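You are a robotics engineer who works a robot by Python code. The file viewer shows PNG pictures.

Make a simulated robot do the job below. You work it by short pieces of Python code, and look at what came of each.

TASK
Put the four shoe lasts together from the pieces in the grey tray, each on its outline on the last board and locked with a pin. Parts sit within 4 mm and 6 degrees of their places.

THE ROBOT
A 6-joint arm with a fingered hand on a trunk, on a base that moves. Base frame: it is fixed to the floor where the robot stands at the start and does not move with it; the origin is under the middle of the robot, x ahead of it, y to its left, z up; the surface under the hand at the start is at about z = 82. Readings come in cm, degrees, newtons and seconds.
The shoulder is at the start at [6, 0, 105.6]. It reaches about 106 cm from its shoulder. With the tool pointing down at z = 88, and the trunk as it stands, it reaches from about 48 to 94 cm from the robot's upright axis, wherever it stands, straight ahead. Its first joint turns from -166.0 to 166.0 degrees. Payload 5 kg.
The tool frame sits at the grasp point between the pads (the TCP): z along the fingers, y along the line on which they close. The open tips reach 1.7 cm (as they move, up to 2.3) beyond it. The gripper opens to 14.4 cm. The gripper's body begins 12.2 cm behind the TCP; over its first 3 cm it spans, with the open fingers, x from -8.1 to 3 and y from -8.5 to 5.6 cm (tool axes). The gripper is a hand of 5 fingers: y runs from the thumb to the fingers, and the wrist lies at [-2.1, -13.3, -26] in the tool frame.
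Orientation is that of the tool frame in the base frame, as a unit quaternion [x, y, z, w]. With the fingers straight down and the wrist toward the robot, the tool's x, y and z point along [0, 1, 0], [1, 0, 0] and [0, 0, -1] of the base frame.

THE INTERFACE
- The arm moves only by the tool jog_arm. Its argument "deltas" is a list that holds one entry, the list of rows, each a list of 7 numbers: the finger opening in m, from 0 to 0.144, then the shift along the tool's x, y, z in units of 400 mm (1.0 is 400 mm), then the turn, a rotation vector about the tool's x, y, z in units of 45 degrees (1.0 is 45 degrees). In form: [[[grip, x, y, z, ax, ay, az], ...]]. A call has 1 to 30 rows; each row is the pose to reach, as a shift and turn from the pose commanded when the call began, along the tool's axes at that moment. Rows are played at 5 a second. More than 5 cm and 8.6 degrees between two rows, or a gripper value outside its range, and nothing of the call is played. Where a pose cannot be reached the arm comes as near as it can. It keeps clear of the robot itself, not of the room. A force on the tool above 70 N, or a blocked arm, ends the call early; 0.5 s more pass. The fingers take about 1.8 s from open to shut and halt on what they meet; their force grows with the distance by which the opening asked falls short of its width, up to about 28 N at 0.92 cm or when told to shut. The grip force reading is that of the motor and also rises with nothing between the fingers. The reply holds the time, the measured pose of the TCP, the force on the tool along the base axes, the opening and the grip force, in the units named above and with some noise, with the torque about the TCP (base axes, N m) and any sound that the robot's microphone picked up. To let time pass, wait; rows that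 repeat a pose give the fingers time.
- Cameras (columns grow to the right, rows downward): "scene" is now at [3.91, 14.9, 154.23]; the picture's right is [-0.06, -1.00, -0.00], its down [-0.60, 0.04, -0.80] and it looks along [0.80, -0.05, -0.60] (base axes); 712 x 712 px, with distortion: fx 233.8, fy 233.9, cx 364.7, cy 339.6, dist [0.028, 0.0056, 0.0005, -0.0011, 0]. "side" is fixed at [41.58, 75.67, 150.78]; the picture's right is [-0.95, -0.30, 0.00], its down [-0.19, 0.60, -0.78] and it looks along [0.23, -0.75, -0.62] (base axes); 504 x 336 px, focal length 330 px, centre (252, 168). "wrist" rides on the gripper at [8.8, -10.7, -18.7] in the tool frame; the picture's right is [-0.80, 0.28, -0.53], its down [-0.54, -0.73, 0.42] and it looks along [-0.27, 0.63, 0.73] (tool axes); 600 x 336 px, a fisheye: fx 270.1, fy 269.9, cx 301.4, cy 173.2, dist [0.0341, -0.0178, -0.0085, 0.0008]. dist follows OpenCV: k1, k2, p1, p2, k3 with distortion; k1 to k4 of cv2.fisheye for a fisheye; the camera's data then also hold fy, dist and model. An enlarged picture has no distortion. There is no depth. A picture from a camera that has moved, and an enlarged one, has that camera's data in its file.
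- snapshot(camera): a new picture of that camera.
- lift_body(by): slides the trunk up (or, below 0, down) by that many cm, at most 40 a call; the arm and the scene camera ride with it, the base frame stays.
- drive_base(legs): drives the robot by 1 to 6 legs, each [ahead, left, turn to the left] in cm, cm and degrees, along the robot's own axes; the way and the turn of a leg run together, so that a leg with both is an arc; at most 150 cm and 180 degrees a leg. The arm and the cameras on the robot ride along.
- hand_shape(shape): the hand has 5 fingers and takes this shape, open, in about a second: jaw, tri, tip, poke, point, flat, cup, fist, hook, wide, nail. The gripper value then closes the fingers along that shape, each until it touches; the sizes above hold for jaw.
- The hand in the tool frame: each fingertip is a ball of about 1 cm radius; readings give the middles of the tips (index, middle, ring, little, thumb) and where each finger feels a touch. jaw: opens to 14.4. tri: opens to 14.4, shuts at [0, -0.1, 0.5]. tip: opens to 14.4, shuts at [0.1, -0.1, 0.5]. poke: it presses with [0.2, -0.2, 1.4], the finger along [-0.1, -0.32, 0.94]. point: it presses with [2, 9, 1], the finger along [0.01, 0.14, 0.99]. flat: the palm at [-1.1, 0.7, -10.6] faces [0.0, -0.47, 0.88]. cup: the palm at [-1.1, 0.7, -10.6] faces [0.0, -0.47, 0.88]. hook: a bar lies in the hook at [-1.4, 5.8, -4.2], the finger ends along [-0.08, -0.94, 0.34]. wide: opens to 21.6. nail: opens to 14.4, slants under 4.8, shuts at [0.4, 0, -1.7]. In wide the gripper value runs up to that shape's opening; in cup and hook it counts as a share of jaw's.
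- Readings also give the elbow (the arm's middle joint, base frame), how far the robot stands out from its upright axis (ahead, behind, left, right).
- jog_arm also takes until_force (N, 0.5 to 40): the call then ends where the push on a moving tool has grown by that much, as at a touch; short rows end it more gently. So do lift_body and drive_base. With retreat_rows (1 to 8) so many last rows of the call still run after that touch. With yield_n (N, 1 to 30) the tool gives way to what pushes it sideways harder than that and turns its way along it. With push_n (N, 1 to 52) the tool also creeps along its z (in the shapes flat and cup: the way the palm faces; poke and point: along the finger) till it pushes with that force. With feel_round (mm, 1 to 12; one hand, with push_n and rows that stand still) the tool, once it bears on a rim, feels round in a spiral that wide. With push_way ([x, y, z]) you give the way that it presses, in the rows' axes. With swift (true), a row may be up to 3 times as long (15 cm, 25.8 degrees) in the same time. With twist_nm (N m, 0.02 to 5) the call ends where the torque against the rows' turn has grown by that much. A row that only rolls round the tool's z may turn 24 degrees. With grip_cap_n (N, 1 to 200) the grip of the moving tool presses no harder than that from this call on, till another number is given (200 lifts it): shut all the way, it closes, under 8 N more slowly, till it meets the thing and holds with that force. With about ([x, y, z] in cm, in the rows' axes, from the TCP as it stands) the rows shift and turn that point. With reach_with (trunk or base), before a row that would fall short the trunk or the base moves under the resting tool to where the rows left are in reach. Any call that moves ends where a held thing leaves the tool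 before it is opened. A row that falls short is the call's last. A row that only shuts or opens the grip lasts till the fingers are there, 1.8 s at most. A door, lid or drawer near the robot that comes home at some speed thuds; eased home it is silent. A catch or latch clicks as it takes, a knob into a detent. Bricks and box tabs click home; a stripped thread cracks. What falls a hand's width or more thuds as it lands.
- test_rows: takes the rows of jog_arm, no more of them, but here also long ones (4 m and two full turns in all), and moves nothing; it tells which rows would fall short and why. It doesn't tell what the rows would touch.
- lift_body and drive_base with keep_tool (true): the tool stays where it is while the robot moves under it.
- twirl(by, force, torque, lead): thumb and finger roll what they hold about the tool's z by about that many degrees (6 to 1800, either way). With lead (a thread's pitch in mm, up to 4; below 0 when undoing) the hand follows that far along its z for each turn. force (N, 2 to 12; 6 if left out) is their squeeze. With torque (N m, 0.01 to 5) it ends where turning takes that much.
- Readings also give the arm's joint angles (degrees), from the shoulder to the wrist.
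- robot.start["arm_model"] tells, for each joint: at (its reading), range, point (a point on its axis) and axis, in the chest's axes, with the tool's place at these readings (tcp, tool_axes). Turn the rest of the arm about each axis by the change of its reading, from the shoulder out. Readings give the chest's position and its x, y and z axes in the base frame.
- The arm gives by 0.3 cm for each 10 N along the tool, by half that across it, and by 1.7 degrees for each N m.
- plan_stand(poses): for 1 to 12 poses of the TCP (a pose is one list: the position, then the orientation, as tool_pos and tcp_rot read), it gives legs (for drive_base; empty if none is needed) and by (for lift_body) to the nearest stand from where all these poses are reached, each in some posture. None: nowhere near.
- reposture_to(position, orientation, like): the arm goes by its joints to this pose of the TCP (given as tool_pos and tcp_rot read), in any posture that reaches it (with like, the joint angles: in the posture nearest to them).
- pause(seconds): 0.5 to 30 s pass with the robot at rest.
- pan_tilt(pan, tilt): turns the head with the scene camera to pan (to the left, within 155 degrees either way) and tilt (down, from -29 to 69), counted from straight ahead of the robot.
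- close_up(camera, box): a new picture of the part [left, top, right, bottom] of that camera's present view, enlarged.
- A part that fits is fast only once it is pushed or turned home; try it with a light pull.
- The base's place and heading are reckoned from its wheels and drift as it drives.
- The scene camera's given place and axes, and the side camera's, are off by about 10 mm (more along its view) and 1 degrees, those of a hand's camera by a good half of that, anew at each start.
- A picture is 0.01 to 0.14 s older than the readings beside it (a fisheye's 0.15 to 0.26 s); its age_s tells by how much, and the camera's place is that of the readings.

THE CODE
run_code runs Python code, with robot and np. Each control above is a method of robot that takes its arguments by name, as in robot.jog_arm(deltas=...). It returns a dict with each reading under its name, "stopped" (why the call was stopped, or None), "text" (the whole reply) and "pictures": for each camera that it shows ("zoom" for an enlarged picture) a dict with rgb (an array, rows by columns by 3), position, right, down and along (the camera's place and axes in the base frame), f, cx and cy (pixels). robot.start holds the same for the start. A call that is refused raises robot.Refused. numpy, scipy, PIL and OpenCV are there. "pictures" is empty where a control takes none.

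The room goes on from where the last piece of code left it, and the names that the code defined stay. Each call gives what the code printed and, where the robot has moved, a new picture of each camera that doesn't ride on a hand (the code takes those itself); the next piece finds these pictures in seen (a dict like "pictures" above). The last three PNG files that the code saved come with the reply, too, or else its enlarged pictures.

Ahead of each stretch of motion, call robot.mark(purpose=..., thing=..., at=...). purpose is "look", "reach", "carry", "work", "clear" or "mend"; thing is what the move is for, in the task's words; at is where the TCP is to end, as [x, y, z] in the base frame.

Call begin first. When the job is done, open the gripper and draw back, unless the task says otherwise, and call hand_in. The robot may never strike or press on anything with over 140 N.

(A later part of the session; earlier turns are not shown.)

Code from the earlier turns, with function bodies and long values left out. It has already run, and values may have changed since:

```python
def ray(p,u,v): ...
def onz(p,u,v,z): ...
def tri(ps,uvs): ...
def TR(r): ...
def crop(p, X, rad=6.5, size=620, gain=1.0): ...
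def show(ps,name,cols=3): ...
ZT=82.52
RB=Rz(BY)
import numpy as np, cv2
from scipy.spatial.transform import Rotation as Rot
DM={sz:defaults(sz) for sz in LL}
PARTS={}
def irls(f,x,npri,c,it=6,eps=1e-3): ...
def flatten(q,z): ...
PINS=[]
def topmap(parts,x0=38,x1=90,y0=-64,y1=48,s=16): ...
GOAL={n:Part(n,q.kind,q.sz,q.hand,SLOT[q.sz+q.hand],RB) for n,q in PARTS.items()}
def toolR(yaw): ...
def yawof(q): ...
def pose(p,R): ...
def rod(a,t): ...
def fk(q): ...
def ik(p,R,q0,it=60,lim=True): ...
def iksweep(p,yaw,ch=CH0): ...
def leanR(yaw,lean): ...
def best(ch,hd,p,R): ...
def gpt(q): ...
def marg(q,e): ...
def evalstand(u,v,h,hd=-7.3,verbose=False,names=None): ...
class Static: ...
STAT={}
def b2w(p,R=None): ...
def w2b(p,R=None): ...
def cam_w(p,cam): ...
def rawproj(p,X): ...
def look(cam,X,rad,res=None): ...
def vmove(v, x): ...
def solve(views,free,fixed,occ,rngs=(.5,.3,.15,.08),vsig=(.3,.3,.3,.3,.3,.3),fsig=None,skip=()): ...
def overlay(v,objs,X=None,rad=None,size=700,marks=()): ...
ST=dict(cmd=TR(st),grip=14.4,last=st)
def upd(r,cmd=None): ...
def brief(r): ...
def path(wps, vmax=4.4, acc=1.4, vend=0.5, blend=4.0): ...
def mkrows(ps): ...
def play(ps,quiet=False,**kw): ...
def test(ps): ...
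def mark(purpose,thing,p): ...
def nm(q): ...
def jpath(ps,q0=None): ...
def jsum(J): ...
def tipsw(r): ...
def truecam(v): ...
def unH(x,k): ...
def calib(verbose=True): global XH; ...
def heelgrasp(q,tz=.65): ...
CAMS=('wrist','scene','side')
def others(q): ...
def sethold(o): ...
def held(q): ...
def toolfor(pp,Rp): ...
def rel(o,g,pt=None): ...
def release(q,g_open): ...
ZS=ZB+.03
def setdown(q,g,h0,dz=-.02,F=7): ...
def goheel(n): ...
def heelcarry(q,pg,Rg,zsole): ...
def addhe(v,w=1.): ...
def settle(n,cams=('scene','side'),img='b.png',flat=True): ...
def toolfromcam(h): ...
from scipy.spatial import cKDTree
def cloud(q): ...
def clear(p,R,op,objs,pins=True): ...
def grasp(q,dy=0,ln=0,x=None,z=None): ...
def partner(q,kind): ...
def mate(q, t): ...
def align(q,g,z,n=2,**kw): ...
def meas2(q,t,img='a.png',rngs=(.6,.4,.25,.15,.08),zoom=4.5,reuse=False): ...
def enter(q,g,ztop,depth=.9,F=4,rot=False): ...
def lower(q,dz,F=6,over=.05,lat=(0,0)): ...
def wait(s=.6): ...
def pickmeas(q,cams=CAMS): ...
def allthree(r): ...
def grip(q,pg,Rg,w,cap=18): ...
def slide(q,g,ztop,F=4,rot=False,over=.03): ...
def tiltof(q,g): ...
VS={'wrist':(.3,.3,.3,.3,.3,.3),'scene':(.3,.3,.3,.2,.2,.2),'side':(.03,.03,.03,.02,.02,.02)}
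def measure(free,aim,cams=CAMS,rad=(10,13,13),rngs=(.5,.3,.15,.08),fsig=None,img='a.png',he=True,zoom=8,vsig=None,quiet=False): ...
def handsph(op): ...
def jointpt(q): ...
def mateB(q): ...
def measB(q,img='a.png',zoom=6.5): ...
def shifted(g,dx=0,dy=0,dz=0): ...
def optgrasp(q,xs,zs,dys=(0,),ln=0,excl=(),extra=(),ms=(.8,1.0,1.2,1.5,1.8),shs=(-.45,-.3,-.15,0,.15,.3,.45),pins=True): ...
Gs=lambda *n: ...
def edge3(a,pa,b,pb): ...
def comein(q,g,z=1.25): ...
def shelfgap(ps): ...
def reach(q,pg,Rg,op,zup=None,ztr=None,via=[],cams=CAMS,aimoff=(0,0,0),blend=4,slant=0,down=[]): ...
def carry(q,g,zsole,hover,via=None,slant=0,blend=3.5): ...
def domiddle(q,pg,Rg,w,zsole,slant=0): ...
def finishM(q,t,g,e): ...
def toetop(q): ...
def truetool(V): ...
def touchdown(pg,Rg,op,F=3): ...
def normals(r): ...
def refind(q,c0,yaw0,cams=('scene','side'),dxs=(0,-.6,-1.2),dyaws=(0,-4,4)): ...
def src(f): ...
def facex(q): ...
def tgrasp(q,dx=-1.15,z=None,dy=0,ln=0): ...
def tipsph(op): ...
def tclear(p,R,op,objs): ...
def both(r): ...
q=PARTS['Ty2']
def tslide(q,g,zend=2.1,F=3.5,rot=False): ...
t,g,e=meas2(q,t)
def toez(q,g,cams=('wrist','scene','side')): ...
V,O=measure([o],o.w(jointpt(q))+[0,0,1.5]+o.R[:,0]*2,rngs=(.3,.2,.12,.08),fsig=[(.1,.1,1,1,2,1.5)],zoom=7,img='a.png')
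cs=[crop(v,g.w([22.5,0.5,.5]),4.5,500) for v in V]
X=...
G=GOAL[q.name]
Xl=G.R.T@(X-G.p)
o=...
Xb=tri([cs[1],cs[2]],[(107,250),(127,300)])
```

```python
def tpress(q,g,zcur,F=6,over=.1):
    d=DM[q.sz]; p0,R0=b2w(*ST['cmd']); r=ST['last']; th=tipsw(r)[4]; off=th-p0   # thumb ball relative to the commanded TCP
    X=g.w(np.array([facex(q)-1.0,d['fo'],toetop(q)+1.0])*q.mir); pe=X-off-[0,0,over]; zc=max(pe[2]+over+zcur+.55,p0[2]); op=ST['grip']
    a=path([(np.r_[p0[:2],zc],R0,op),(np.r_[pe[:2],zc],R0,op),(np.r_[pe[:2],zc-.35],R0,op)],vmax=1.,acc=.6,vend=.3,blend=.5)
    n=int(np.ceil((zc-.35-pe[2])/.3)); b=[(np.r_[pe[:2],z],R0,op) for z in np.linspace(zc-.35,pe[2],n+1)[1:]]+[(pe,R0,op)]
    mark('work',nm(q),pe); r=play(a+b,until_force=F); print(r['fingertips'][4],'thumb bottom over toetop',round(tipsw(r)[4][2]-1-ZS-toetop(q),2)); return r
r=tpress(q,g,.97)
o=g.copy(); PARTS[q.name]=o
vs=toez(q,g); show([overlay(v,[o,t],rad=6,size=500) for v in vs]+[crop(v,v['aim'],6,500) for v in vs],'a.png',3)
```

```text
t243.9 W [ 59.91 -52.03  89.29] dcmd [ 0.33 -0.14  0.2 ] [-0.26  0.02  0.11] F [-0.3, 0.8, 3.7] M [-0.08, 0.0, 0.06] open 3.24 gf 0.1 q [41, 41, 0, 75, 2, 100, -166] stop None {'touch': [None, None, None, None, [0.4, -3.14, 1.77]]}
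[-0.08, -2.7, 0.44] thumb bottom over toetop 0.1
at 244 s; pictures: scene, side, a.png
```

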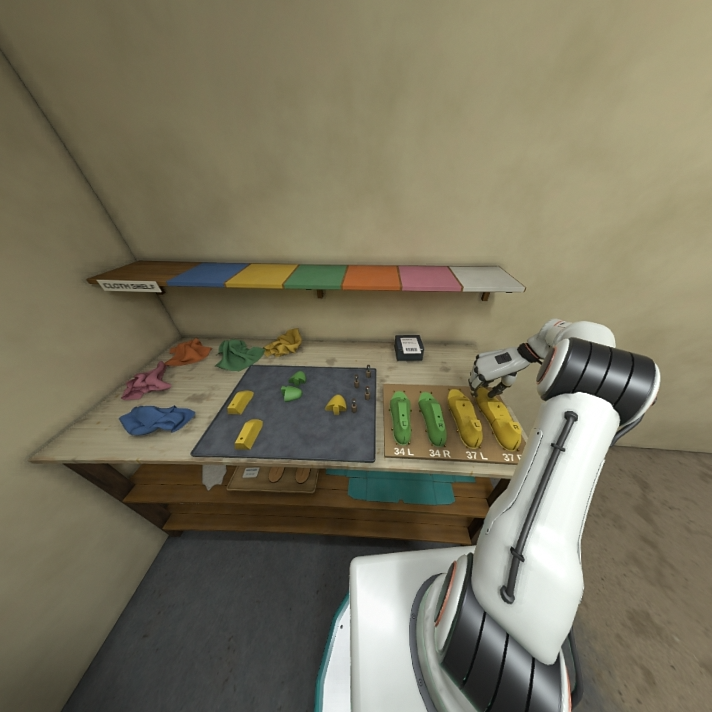

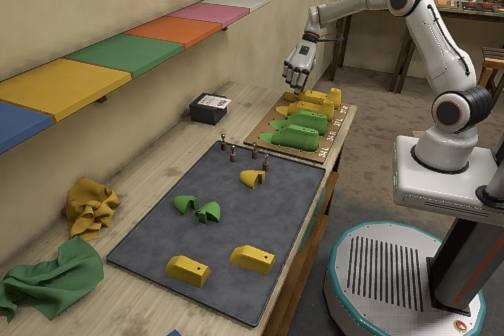

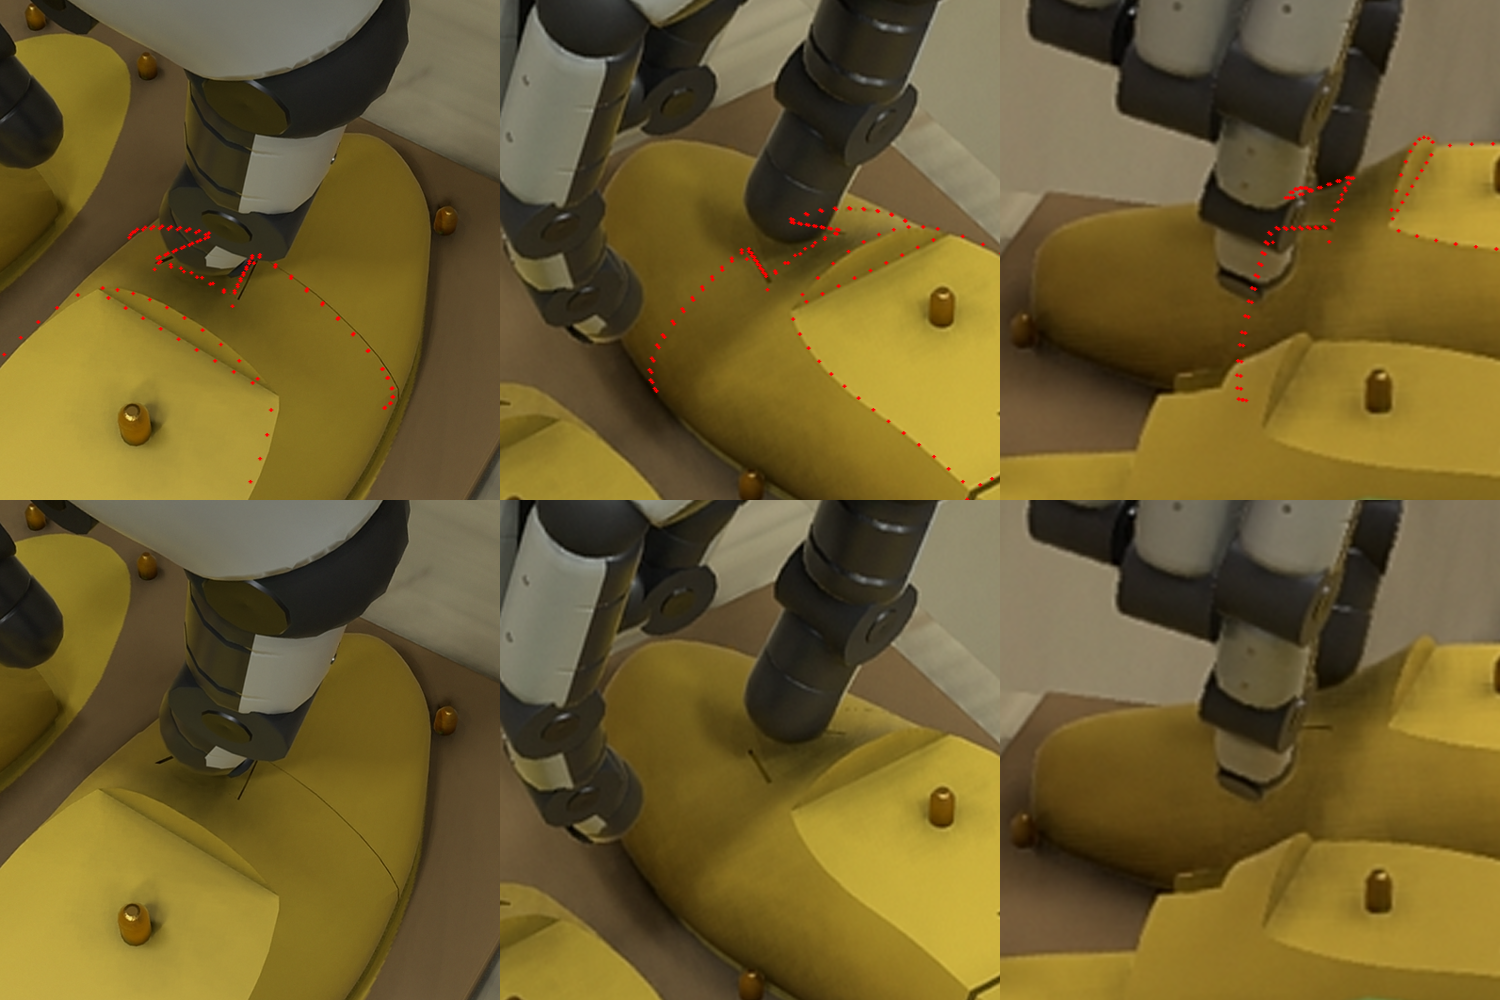

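```python
def tipsph(op):
    y=op/2+1.08; S=[]
    K=np.array([[.08,y,.55,.92],[.1,y+1.0,-1.3,1.1],[.1,y+2.2,-4.5,1.2]])
    for i in range(2): S+=list(np.linspace(K[i],K[i+1],6))
    K=np.array([[.0,-y,.45,.95],[0,-y-1.25,-1.8,1.2],[0,-y-2,-6.6,1.4]])
    for i in range(2): S+=list(np.linspace(K[i],K[i+1],6))
    S+=[[.6,y+.3,1.6,.15],[-.45,y+.3,1.6,.15],[.5,-y-.45,1.6,.15],[-.5,-y-.45,1.6,.15]]
    return np.array(S)
def tclear(p,R,op,objs):
    S=tipsph(op); Xs=p+S[:,:3]@R.T; out={}
    for o in objs:
        if np.linalg.norm(o.w(o.cen())-p)>16: continue
        out[o.name]=round(float((cKDTree(cloud(o)).query(Xs)[0]-S[:,3]).min()),2)
    for i,c in enumerate(PINS):
        if c is None: continue
        Pp=np.array([[c[0],c[1],z] for z in np.arange(ZT,88.3,.3)]); rr=np.where(Pp[:,2]<85.5,1,.8); out['pin%d'%i]=round(float((np.linalg.norm(Xs[:,None]-Pp[None],axis=2)-rr[None]-S[:,3:4]).min()),2)
    return {k:v for k,v in out.items() if v<1.5}
q=PARTS['Ty1']; flatten(q,ZT)
V,O=measure([q],q.w(q.cen()),cams=('scene','side'),rngs=(.4,.25,.15,.08),fsig=[(.5,.5,.02,.1,.1,5)],img=None); print(rel(O[0],q))
pg,Rg=tgrasp(O[0]); print(pg)
for op in (2.2,2.6,3.0): print(op,[tclear(pg+[0,0,z],Rg,op,[O[0]]) for z in (0,1,2)])
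# check the sphere model on the present hand
p,R=b2w(*TR(ST['last'])); S=tipsph(3.24); vs=[look(c,p+[0,0,2],9) for c in ('scene','side')]
show([overlay(v,[],rad=7,size=600,marks=[(p+R@s[:3],s[3]) for s in S]) for v in vs],'a.png',2)
```

```text
scene:Ty1 n90 med0.006 in83% | side:Ty1 n76 med0.012 in83% | scene:fixed n44 med0.009 d=[ 0.    0.2   0.21  0.06 -0.15 -0.  ] | side:fixed n26 med0.009 d=[-0.01  0.01 -0.01  0.   -0.   -0.  ]
Ty1 T37L c=[64.09  0.31 84.13] ypr=[-7.39  0.02 -0.02] sd [0.02 0.04 0.02 0.1  0.09 0.26]
d=[-0.011  0.003  0.006] rot=[-0.02  0.02 -0.03]
[60.91127962  0.23401667 86.13960934]
2.2 [{'Ty1': 0.28, 'pin3': 1.02}, {'Ty1': 0.32, 'pin3': 1.2}, {'Ty1': 0.59}]
2.6 [{'Ty1': 0.28, 'pin3': 0.85}, {'Ty1': 0.52, 'pin3': 1.02}, {'Ty1': 0.75, 'pin3': 1.4}]
3.0 [{'Ty1': 0.28, 'pin3': 0.68}, {'Ty1': 0.53, 'pin3': 0.86}, {'Ty1': 0.92, 'pin3': 1.26}]
at 244 s; pictures: a.png
```

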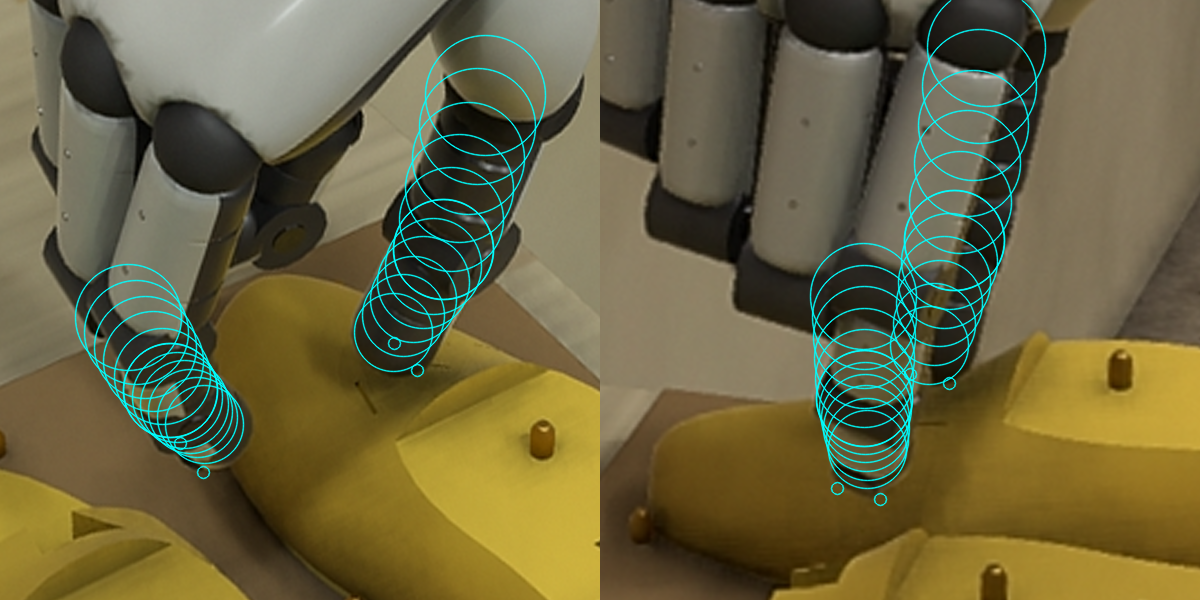

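```python
def treach(q,pg,Rg,op=2.7,h=2.3,zup=94.3,ztr=93.5,slant=0,cams=CAMS,via=[]):
    p0,R0=b2w(*ST['cmd']); g0=ST['grip']
    ps=path([(np.r_[p0[:2],zup],R0,g0)]+via+[(np.r_[pg[:2],ztr]-RB[:,0]*slant,Rg,op)]+([(pg+[0,0,h+2.]-RB[:,0]*.3,Rg,op)] if slant else [])+[(pg+[0,0,h],Rg,op)],blend=3.5,vend=.35)
    i0=next(i for i,p in enumerate(ps) if p[0][2]>zup-1.5); ps=[(p,R,g0 if i<i0 else op) for i,(p,R,_) in enumerate(ps)]
    J=jpath(ps); sg=shelfgap(ps); cl={}
    for p,R,gg in ps[1:]:
        for k,v in tclear(p,R,gg,list(PARTS.values())).items(): cl[k]=min(v,cl.get(k,9))
    print(len(ps),jsum(J),'shelf',sg,cl); assert J[:,6].max()<.1 and np.abs(J[:,5]).max()<171 and J[:,2].max()<146 and sg>2 and min(list(cl.values())+[1])>.1
    mark('reach',nm(q),pg); r=play(ps); print(r['fingertips'])
    V,O=measure([q],q.w(q.cen()),cams=cams,img=None,rngs=(.5,.3,.15,.08),fsig=[(.2,.2,.02,.1,.1,1)],vsig=(.5,.5,.5,.3,.3,.3)); print(rel(O[0],q)); PARTS[q.name]=O[0]; flatten(O[0],ZT)
    tw=tipsw(r); print([(O[0].R.T@(tw[i]-O[0].p)-[facex(q),DM[q.sz]['fo']*q.mir[1],0]).round(2) for i in (0,4)])
    show([overlay(v,list(PARTS.values()),rad=7,size=500,marks=[(tw[i],.95) for i in (0,4)]) for v in V],'a.png',len(V)); return V
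PARTS['Ty1']=O[0]; q=PARTS['Ty1']; flatten(q,ZT); pg,Rg=tgrasp(q)
V=treach(q,pg,Rg)
```

```text
18 end [ -10.   24.  103.   31.   60. -119.] min [ -10.   18.   75.    1.   60. -166.] max [  42.   40.  104.   31.  103. -117.] maxstep 6 err 0.01 sv 9.3 shelf 13.2 {'Ty1': 0.96}
t248.5 W [60.89  0.12 88.35] dcmd [-0.02 -0.12 -0.08] [ 0.2  -0.09  0.24] F [0.5, 0.7, -0.9] M [0.01, 0.0, 0.03] open 2.54 gf 0.0 q [-9, 24, 0, 103, 31, 61, -120] stop None {}
[[0.03, 2.4, 0.55], [-1.25, -0.5, -6.67], [-3.52, -1.03, -7.92], [-5.11, -1.19, -8.82], [0.04, -2.47, 0.51]]
wrist:Ty1 n62 med0.004 in98% | scene:Ty1 n72 med0.006 in89% | side:Ty1 n50 med0.015 in90% | wrist:fixed n1 med9.000 d=[-0.01  0.08  0.15 -0.05 -0.07 -0.05] | scene:fixed n42 med0.012 d=[-0.02  0.22  0.26  0.04 -0.12 -0.  ] | side:fixed n9 med0.008 d=[ 0.  0. -0.  0. -0.  0.]
Ty1 T37L c=[64.09  0.31 84.12] ypr=[-7.4   0.03 -0.01] sd [0.03 0.04 0.02 0.09 0.09 0.21]
d=[0.005 0.005 0.002] rot=[-0.01  0.03 -0.01]
[array([-1.1 ,  2.28,  5.29]), array([-1.09, -2.59,  5.31])]
at 249 s; pictures: scene, side, a.png
```

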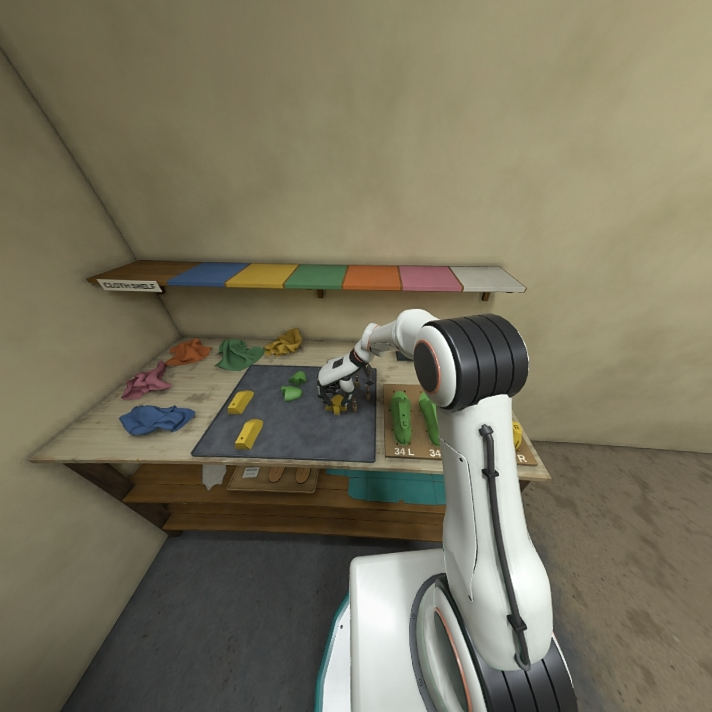

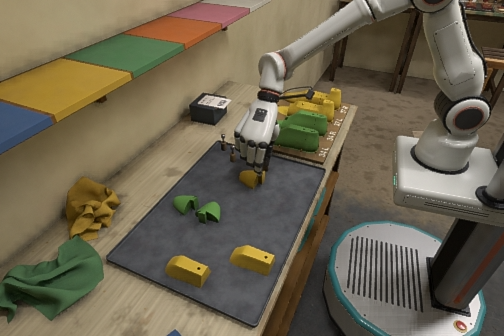

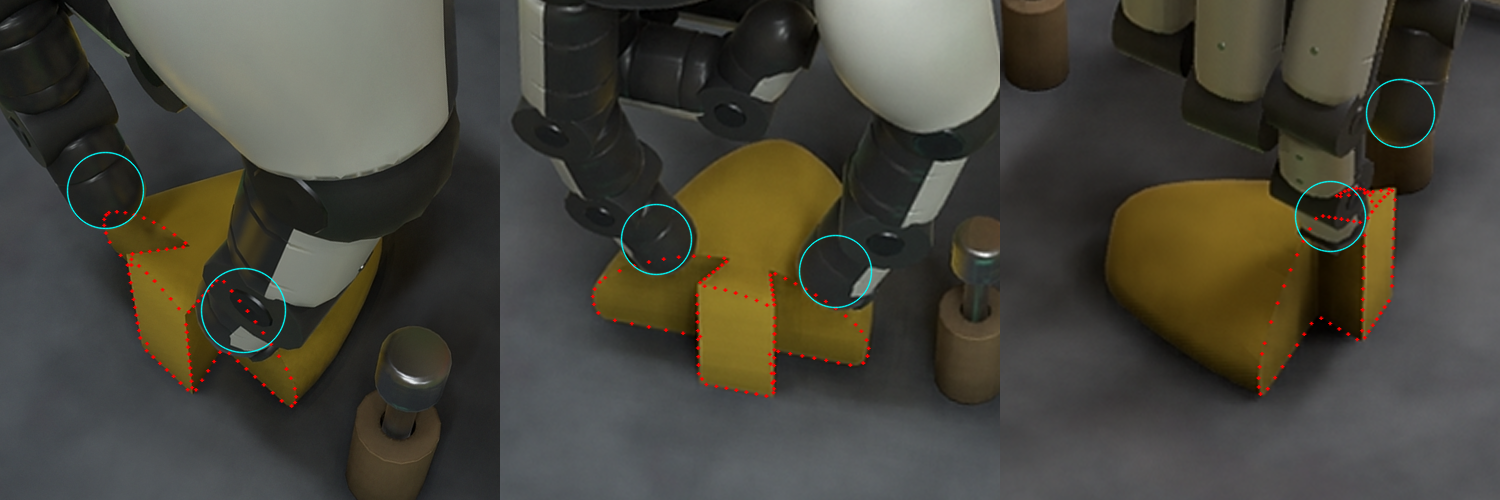

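```python
def tgrip(q,dx=-1.17,cap=18,ln=0,cams=CAMS):
    r=ST['last']; pc,Rc=b2w(*ST['cmd']); tw=tipsw(r); mid=(tw[0]+tw[4])/2; d=DM[q.sz]
    X=q.w(np.array([facex(q)+dx,d['fo'],toetop(q)-1.15])*q.mir); D=X-mid; D[2]-=.08; op=ST['grip']
    ps=[(pc+np.r_[D[:2]*a,D[2]*b],Rc,op) for a,b in ((.6,.12),(1,.35),(1,.62),(1,.85),(1,1))]
    mark('reach',nm(q),pc+D); r=play(ps,until_force=3,quiet=True)
    if r['stopped']: brief(r); return None
    r=play([(pc+D,Rc,0)],grip_cap_n=cap)
    if not both(r) or r['grasp_force']<cap*.85: r=wait(.5); brief(r)
    V,O=measure([q],q.w(q.cen()),cams=cams,img=None,rngs=(.4,.25,.15,.08)); print(rel(O[0],q)); sethold(O[0])
    tw=tipsw(r); print([(O[0].R.T@(tw[i]-O[0].p)-[facex(q),d['fo']*q.mir[1],0]).round(2) for i in (0,4)])
    show([overlay(v,[O[0]],rad=6,size=500,marks=[(tw[i],.95) for i in (0,4)]) for v in V],'a.png',len(V)); return O[0]
q=PARTS['Ty1']; o=tgrip(q)
```

```text
t251.2 W [61.01  0.15 86.18] dcmd [ 0.15 -0.25 -0.08] [ 0.2  -0.09  0.12] F [0.3, -1.5, -0.4] M [0.0, 0.02, 0.01] open 1.25 gf 18.6 q [-9, 26, 0, 103, 33, 59, -122] stop None {'touch': [[0.29, 0.93, 0.67], None, None, None, [0.2, -0.92, 0.36]]}
wrist:Ty1 n51 med0.005 in92% | scene:Ty1 n65 med0.008 in88% | side:Ty1 n52 med0.007 in90% | wrist:fixed n1 med9.000 d=[-0.15 -0.06  0.16 -0.06  0.05  0.13] | scene:fixed n41 med0.012 d=[ 0.03  0.24  0.2   0.04 -0.07 -0.07] | side:fixed n9 med0.007 d=[ 0.01  0.    0.    0.   -0.   -0.  ]
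Ty1 T37L c=[63.95  0.45 84.17] ypr=[-4.17  0.77 -0.76] sd [0.04 0.06 0.06 0.37 0.24 0.24]
d=[-0.164  0.12   0.047] rot=[-0.78  0.74  3.24]
[array([-0.96,  1.5 ,  2.98]), array([-0.9 , -1.63,  3.1 ])]
at 251 s; pictures: scene, side, a.png
```

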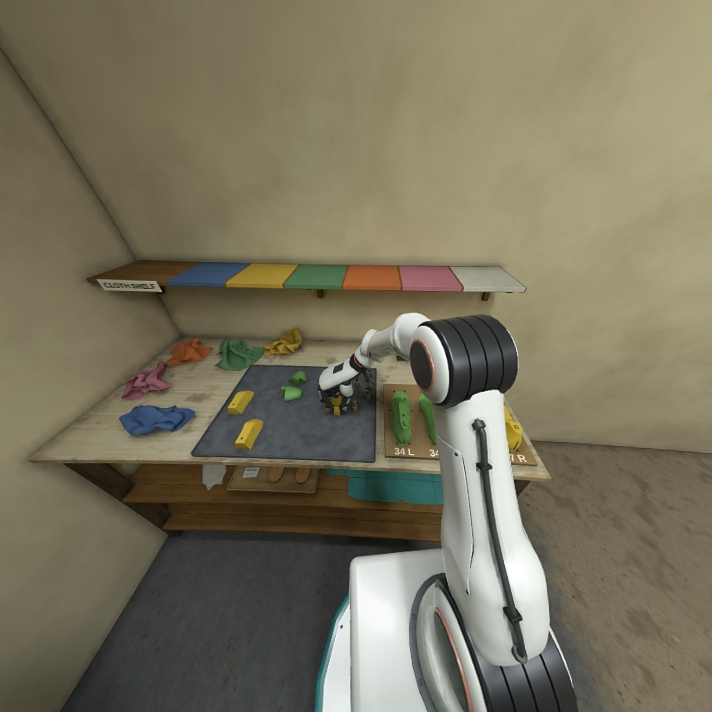

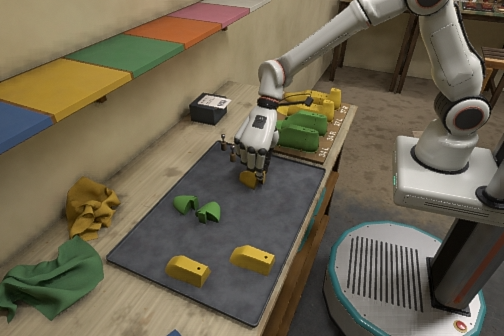

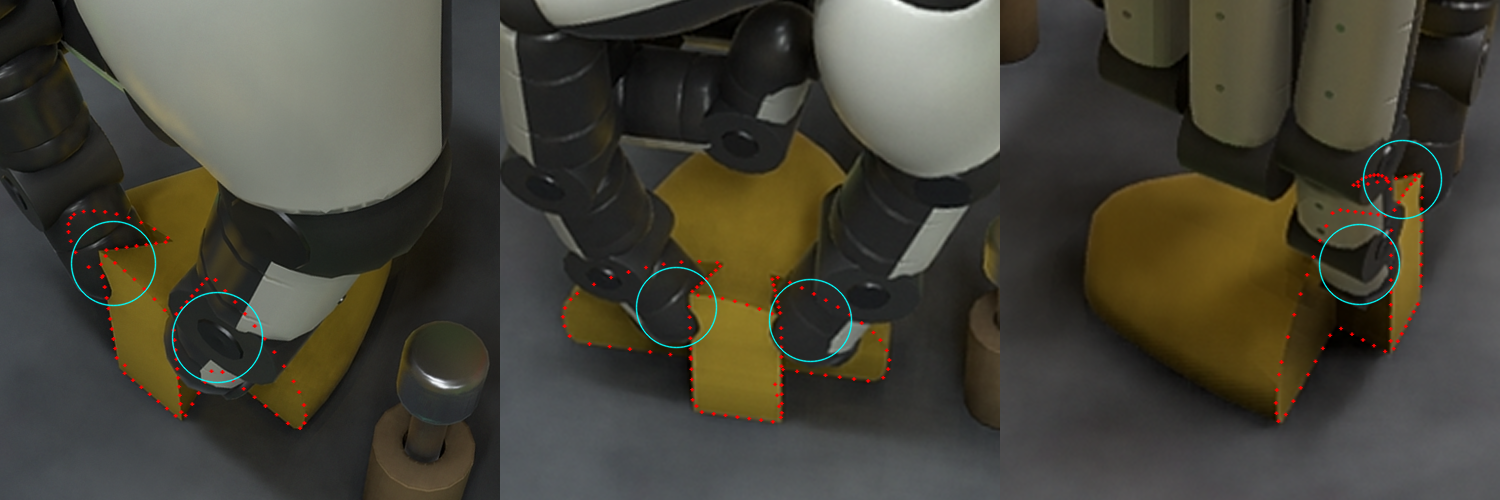

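```python
def sag(q,a=3.5):
    h=held(q); r=ST['last']; tw=tipsw(r); c=(tw[0]+tw[4])/2; dR=Rot.from_rotvec(h.R[:,1]*np.radians(a)).as_matrix(); h.p=c+dR@(h.p-c); h.R=dR@h.R; sethold(h)
q=PARTS['Ty1']; sag(q,3.); q=PARTS['Ty1']; t=partner(q,'M'); g=mate(q,t); print(rel(g,GOAL[q.name]))
r=carry(q,g,92.3,toetop(q)+1.0,blend=3.); r=wait(.6); brief(r)
t,g,e=meas2(q,t)
```

```text
d=[0.017 0.109 0.   ] rot=[0.   0.   0.03]
16 end [  37.   35.   80.    5.  100. -158.] min [ -10.   18.   80.    4.   59. -158.] max [  37.   35.  103.   32.  101. -116.] maxstep 5 err 0.00 sv 9.9 shelf 12.1 clear [2.9, 2.9, 3.0, 2.7, 2.6, 2.4, 3.7, 2.2, 2.6, 3.7, 3.2, 4.1, 3.0, 2.5, 1.4, 0.9]
t255.4 W [ 60.89 -45.51  92.42] dcmd [ 0.2  -0.11 -0.03] [-0.08 -0.06 -0.17] F [0.2, 0.2, -1.5] M [0.0, 0.02, -0.04] open 1.29 gf 18.0 q [36, 35, 0, 80, 5, 99, -158] stop None {'touch': [[0.25, 0.96, 0.46], None, None, None, [0.13, -0.93, 0.39]]}
t256.0 W [ 60.9  -45.5   92.44] dcmd [ 0.21 -0.1  -0.01] [ 0.04 -0.07 -0.17] F [0.4, -0.5, 0.2] M [0.0, 0.03, -0.01] open 1.29 gf 17.7 q [36, 35, 0, 80, 5, 99, -158] stop None {'touch': [[0.33, 0.98, 0.47], None, None, None, [0.22, -0.92, 0.38]]}
wrist:Ty1 n50 med0.003 in92% | wrist:My1 n131 med0.012 in86% | scene:Ty1 n70 med0.011 in81% | scene:My1 n115 med0.014 in79% | side:Ty1 n43 med0.015 in81% | side:My1 n100 med0.014 in88% | wrist:fixed n206 med0.006 d=[-0.04 -0.06  0.17 -0.12 -0.05 -0.02] | scene:fixed n267 med0.012 d=[-0.21  0.24  0.38  0.   -0.14 -0.09] | side:fixed n279 med0.009 d=[ 0.01 -0.   -0.    0.   -0.   -0.01]
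Ty1 T37L c=[ 63.95 -45.41  90.32] ypr=[-8.99  0.02 -1.  ] sd [0.01 0.02 0.02 0.36 0.19 0.26]
My1 M37L c=[ 56.67 -44.12  85.66] ypr=[-6.39  0.07 -0.04] sd [0.01 0.01 0.01 0.08 0.07 0.1 ]
JOINT d=[0.06  0.125 5.282] rot=[-1.    0.04 -2.09]  partner d=[0.043 0.131 0.008] rot=[-0.04  0.07  0.87]
at 256 s; pictures: scene, side, a.png
```

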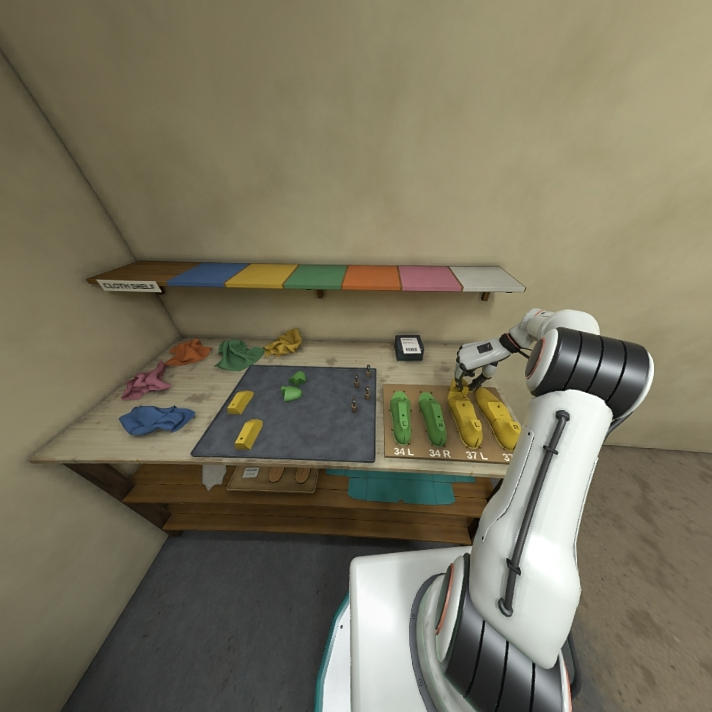

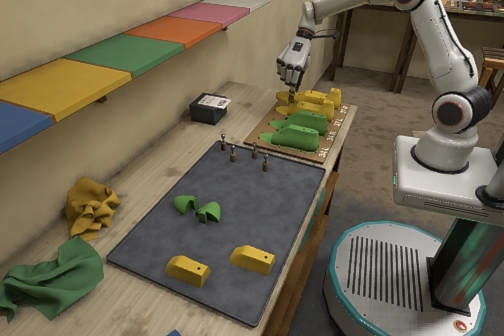

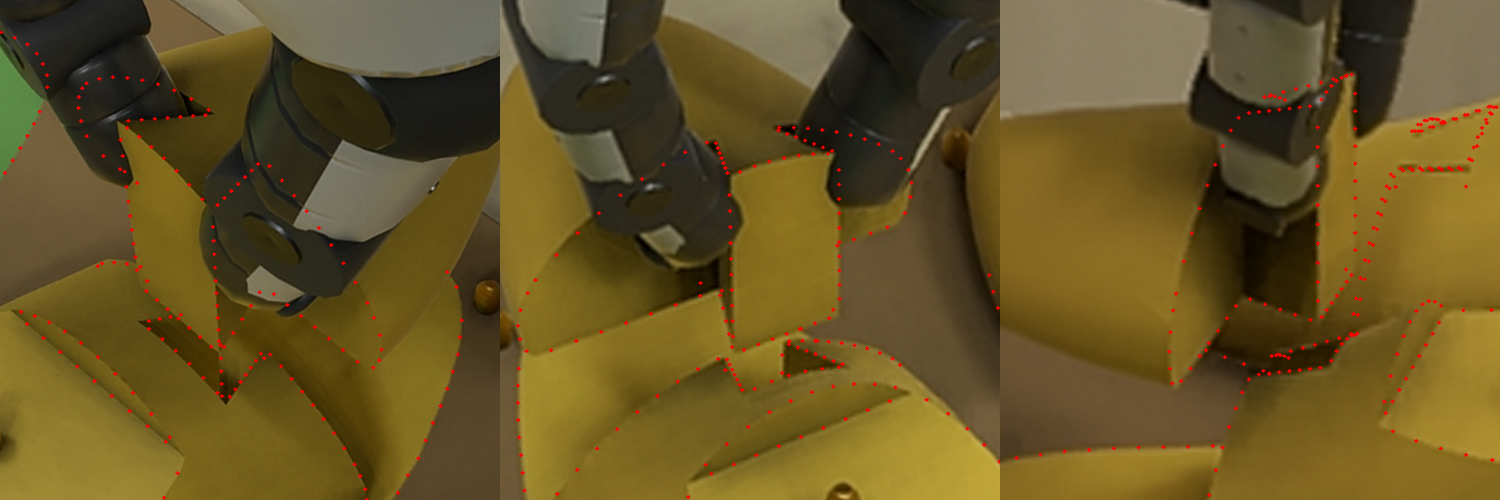

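```python
r=align(q,g,toetop(q)+.35,n=2,until_force=4); r=wait(.5); brief(r)
t,g,e=meas2(q,t)
```

```text
t256.9 W [ 60.79 -45.81  91.77] dcmd [ 0.19 -0.22 -0.12] [0.03 0.33 0.08] F [-0.9, 0.7, -0.9] M [0.02, 0.04, -0.01] open 1.29 gf 17.7 q [37, 37, 0, 78, 4, 102, -161] stop None {'touch': [[0.35, 1.0, 0.47], None, None, None, [0.27, -0.88, 0.36]]}
t257.4 W [ 60.78 -45.78  91.77] dcmd [ 0.18 -0.19 -0.12] [0.14 0.32 0.08] F [0.1, -0.5, -1.1] M [0.0, 0.03, 0.0] open 1.29 gf 18.3 q [37, 37, 0, 78, 4, 102, -161] stop None {'touch': [[0.37, 1.01, 0.4], None, None, None, [0.2, -0.92, 0.36]]}
wrist:Ty1 n54 med0.005 in94% | wrist:My1 n129 med0.011 in89% | scene:Ty1 n70 med0.008 in83% | scene:My1 n117 med0.014 in82% | side:Ty1 n50 med0.013 in70% | side:My1 n100 med0.015 in91% | wrist:fixed n214 med0.006 d=[ 0.01 -0.16  0.01 -0.2  -0.08 -0.06] | scene:fixed n271 med0.012 d=[-0.16  0.2   0.31 -0.02 -0.15 -0.03] | side:fixed n295 med0.009 d=[ 0.01  0.   -0.    0.   -0.   -0.01]
Ty1 T37L c=[ 63.84 -45.5   89.79] ypr=[-6.64  0.36  0.4 ] sd [0.01 0.02 0.02 0.36 0.19 0.25]
My1 M37L c=[ 56.67 -44.11  85.66] ypr=[-6.4   0.17 -0.04] sd [0.01 0.01 0.01 0.08 0.07 0.1 ]
JOINT d=[-0.031 -0.055  4.754] rot=[0.4  0.36 0.26]  partner d=[ 0.039  0.131 -0.004] rot=[-0.04  0.17  0.86]
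at 257 s; pictures: scene, side, a.png
```

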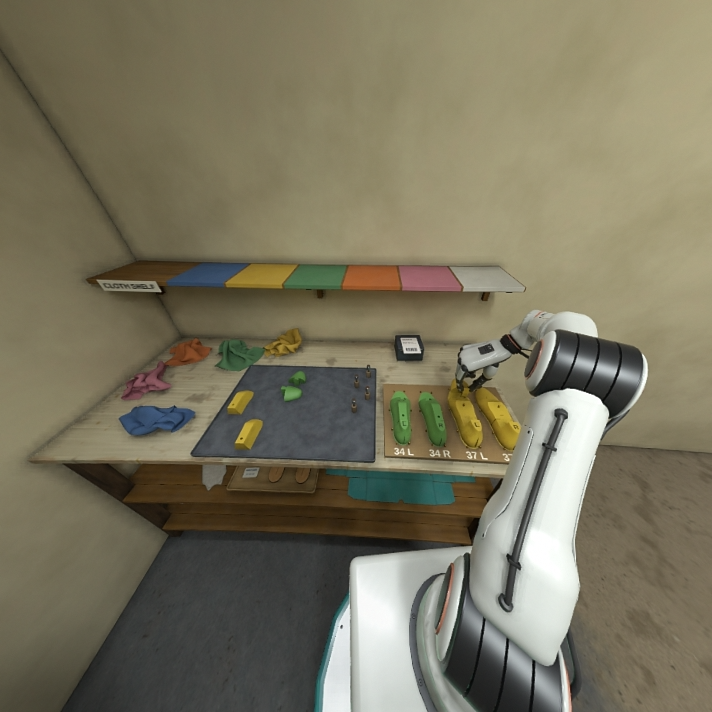

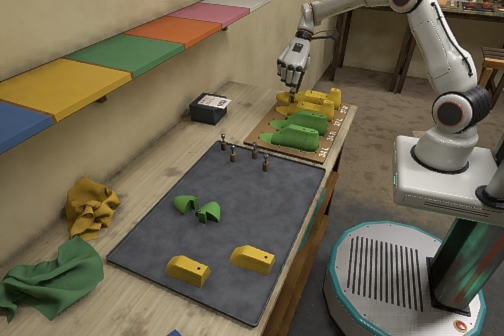

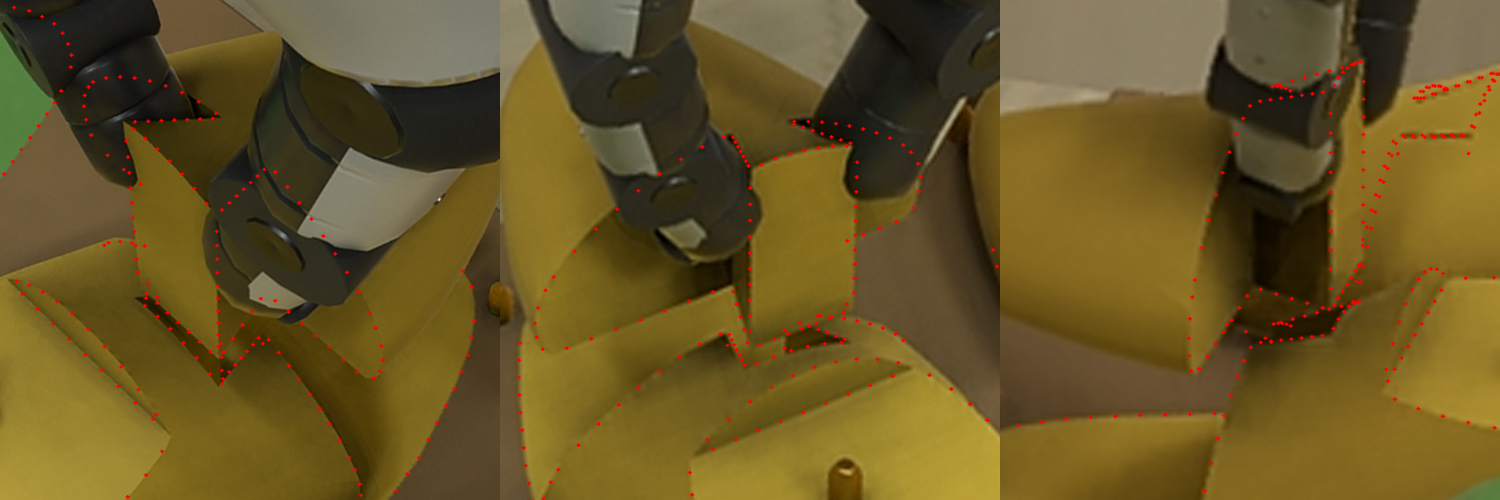

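```python
r=tslide(q,g,2.3); print(r['fingertips'])
h=held(q); vs=toez(q,g); show([overlay(v,[h,t],rad=5,size=500) for v in vs],'a.png',3)
```

```text
t260.3 W [ 60.93 -45.73  89.45] dcmd [ 0.29 -0.18  0.01] [ 0.11 -0.03  0.19] F [-0.4, 0.9, -1.4] M [0.0, 0.04, 0.0] open 1.28 gf 17.8 q [37, 39, 0, 79, 5, 99, -162] stop None {'touch': [[0.29, 1.01, 0.52], None, None, None, [0.24, -0.9, 0.4]]}
[[0.21, 1.54, 0.61], [-1.12, -0.32, -8.29], [-3.61, -0.6, -9.36], [-5.19, -0.72, -10.07], [0.06, -1.62, 0.3]]
at 260 s; pictures: scene, side, a.png
```

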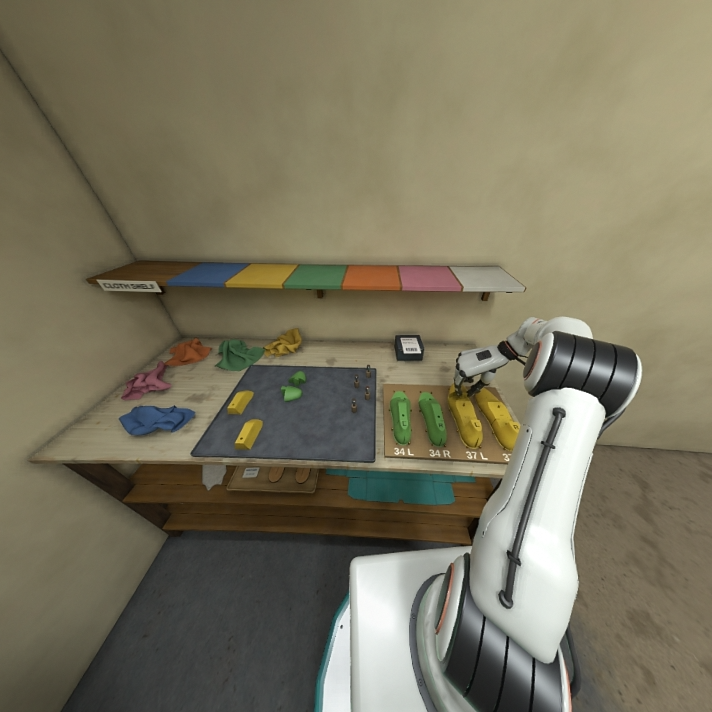

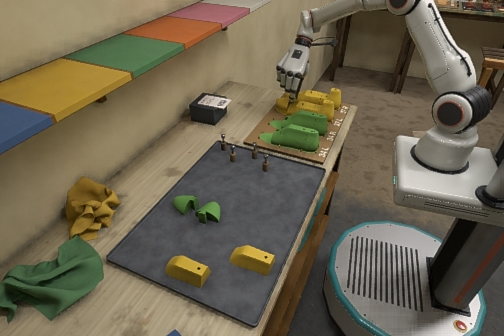

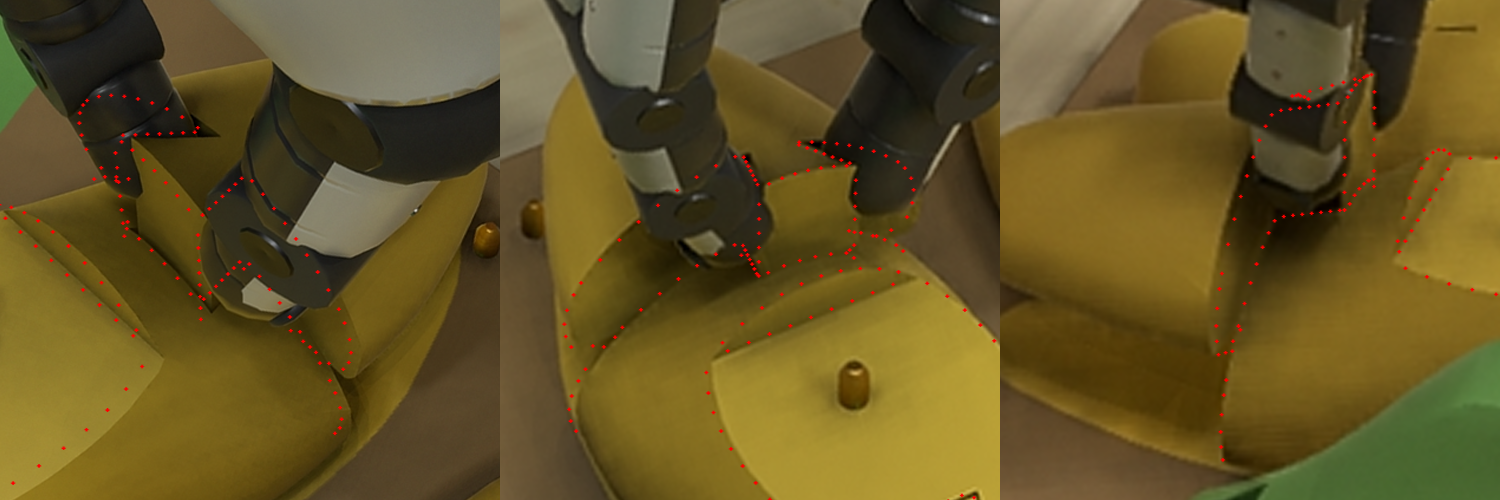

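```python
r=release(q,2.7); brief(r); print(r['fingertips'])
def toeh(q,g,t):
    vs=toez(q,g); best=None
    for z in (0.3,.8,1.3,1.8,2.2):
        o=g.copy(); o.p=o.p+[0,0,z]; PARTS[q.name]=o
        fixed=[p for p in PARTS.values() if p.name!=q.name]
        V,O,info=solve(vs,[o],fixed+list(STAT.values()),[],rngs=(.3,.2,.12,.08),vsig=[VS[v['cam']] for v in vs],fsig=[(.1,.1,1,1,2,1.5)])
        print(z,rel(O[0],g,jointpt(q)),[i for i in info if q.name in i])
    show([overlay(v,[g,t],rad=6,size=500) for v in V]+[crop(v,v['aim'],6,500) for v in V],'a.png',3)
toeh(q,g,t)
```

```text
t261.8 W [ 60.94 -45.73  89.49] dcmd [ 0.3  -0.18  0.05] [ 0.11 -0.03  0.19] F [-0.2, 0.5, -0.4] M [0.02, -0.01, 0.0] open 2.66 gf 0.0 q [37, 38, 0, 79, 5, 99, -162] stop None {}
[[0.0, 2.39, 0.56], [-1.18, -0.5, -7.03], [-3.53, -1.03, -8.28], [-5.19, -1.23, -9.03], [0.06, -2.42, 0.41]]
0.3 d=[-0.032  0.076  0.105] rot=[ 0.49 -0.78  0.8 ] ['wrist:Ty1 n27 med0.012 in70%', 'scene:Ty1 n27 med0.025 in59%', 'side:Ty1 n20 med0.017 in80%']
0.8 d=[-0.052  0.121  0.767] rot=[ 0.48  0.34 -1.55] ['wrist:Ty1 n23 med0.022 in65%', 'scene:Ty1 n11 med0.027 in55%', 'side:Ty1 n11 med0.018 in82%']
1.3 d=[-0.194  0.098  1.44 ] rot=[ 0.74  4.73 -1.04] ['wrist:Ty1 n22 med0.012 in86%', 'scene:Ty1 n42 med0.015 in76%', 'side:Ty1 n20 med0.024 in55%']
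1.8 d=[0.049 0.043 1.666] rot=[-0.64  2.12  1.1 ] ['wrist:Ty1 n25 med0.008 in84%', 'scene:Ty1 n20 med0.047 in45%', 'side:Ty1 n22 med0.013 in77%']
2.2 d=[-0.079  0.101  2.404] rot=[-0.38 -0.27 -0.37] ['wrist:Ty1 n24 med0.017 in67%', 'scene:Ty1 n23 med0.018 in78%', 'side:Ty1 n13 med0.026 in62%']
at 262 s; pictures: scene, side, a.png
```

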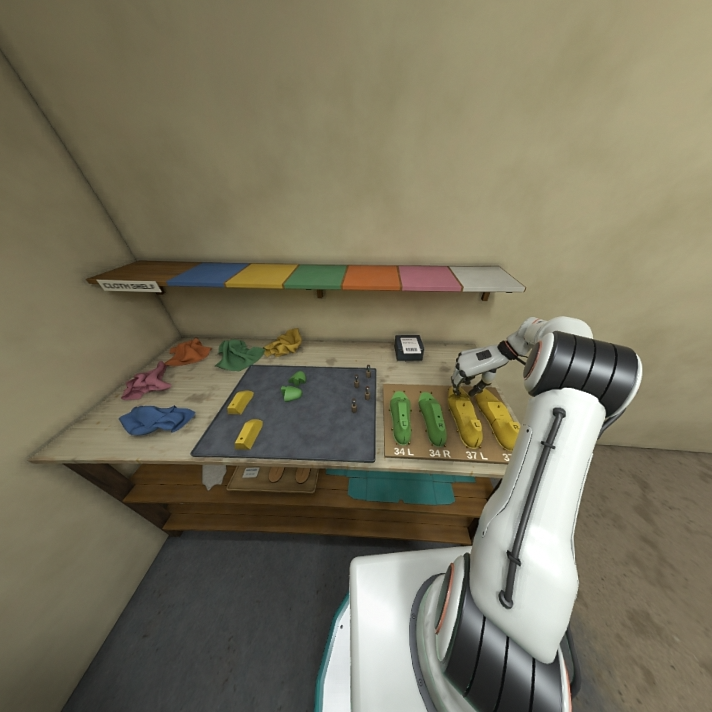

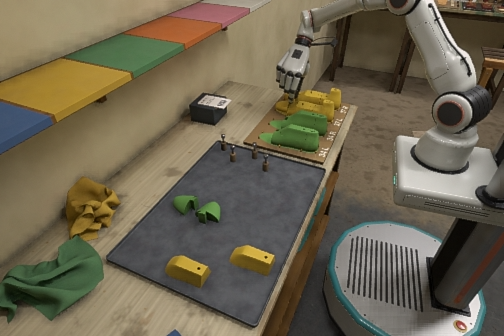

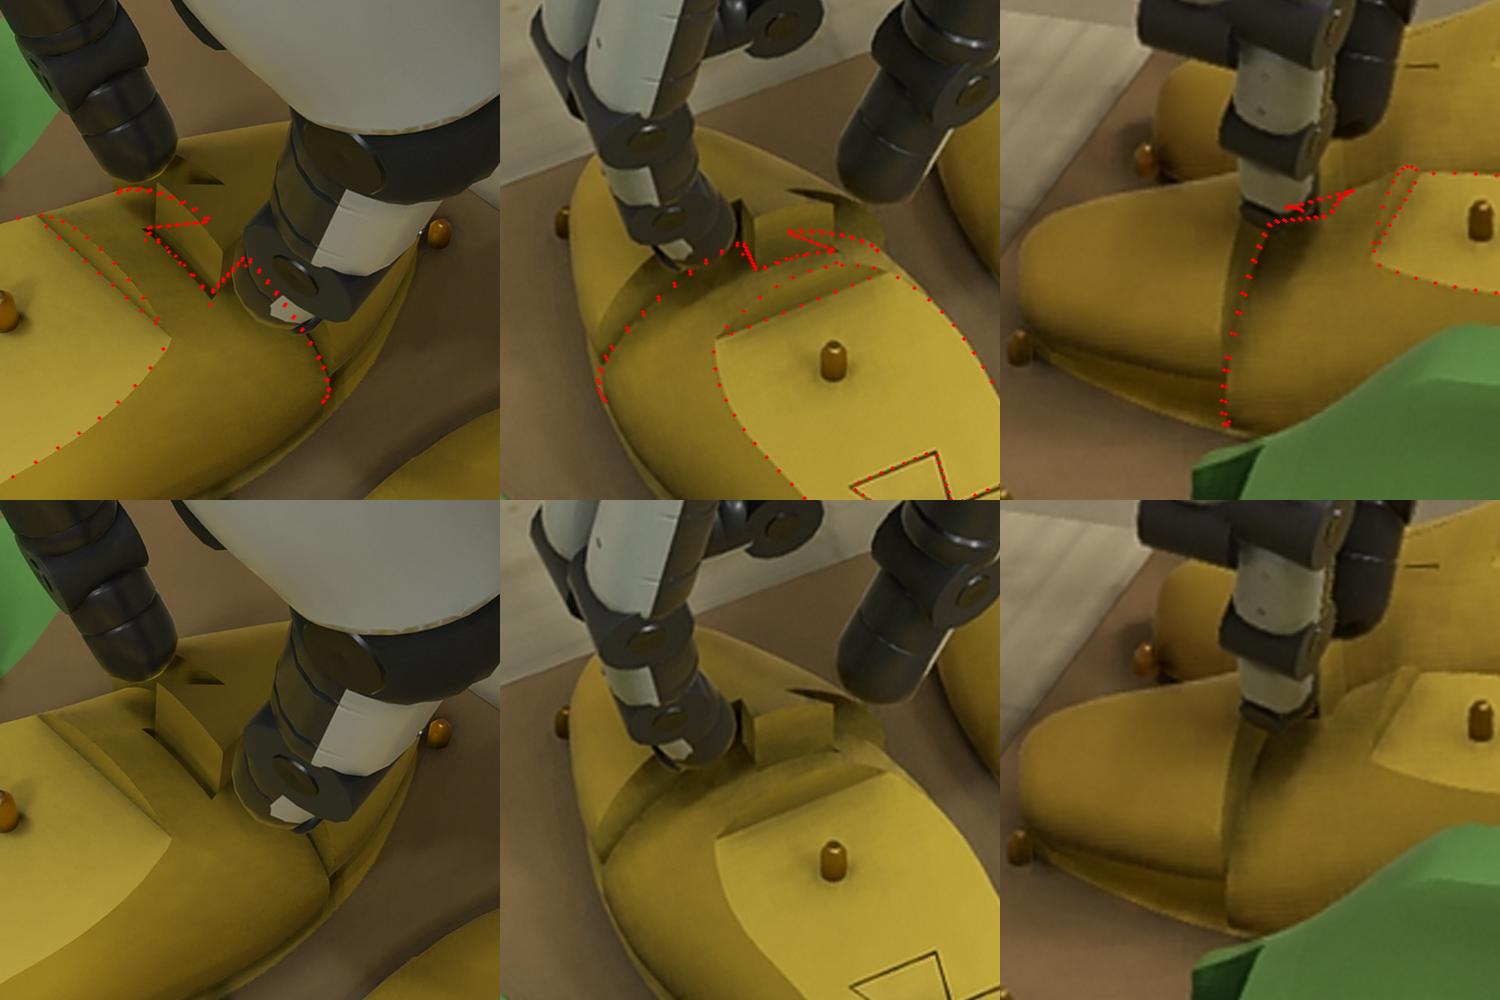

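```python
r=tpress(q,g,1.55,over=.12)
PARTS[q.name]=g.copy()
vs=toez(q,g); show([crop(v,v['aim'],6,500) for v in vs],'a.png',3)
```

```text
t265.5 W [ 60.92 -43.22  89.34] dcmd [ 0.11 -0.22  0.2 ] [ 0.11 -0.03  0.19] F [0.5, -1.0, -0.1] M [0.04, 0.01, -0.04] open 2.64 gf 0.0 q [35, 36, 0, 83, 8, 96, -160] stop None {}
[0.06, -2.42, 0.41] thumb bottom over toetop 0.03
at 266 s; pictures: scene, side, a.png
```

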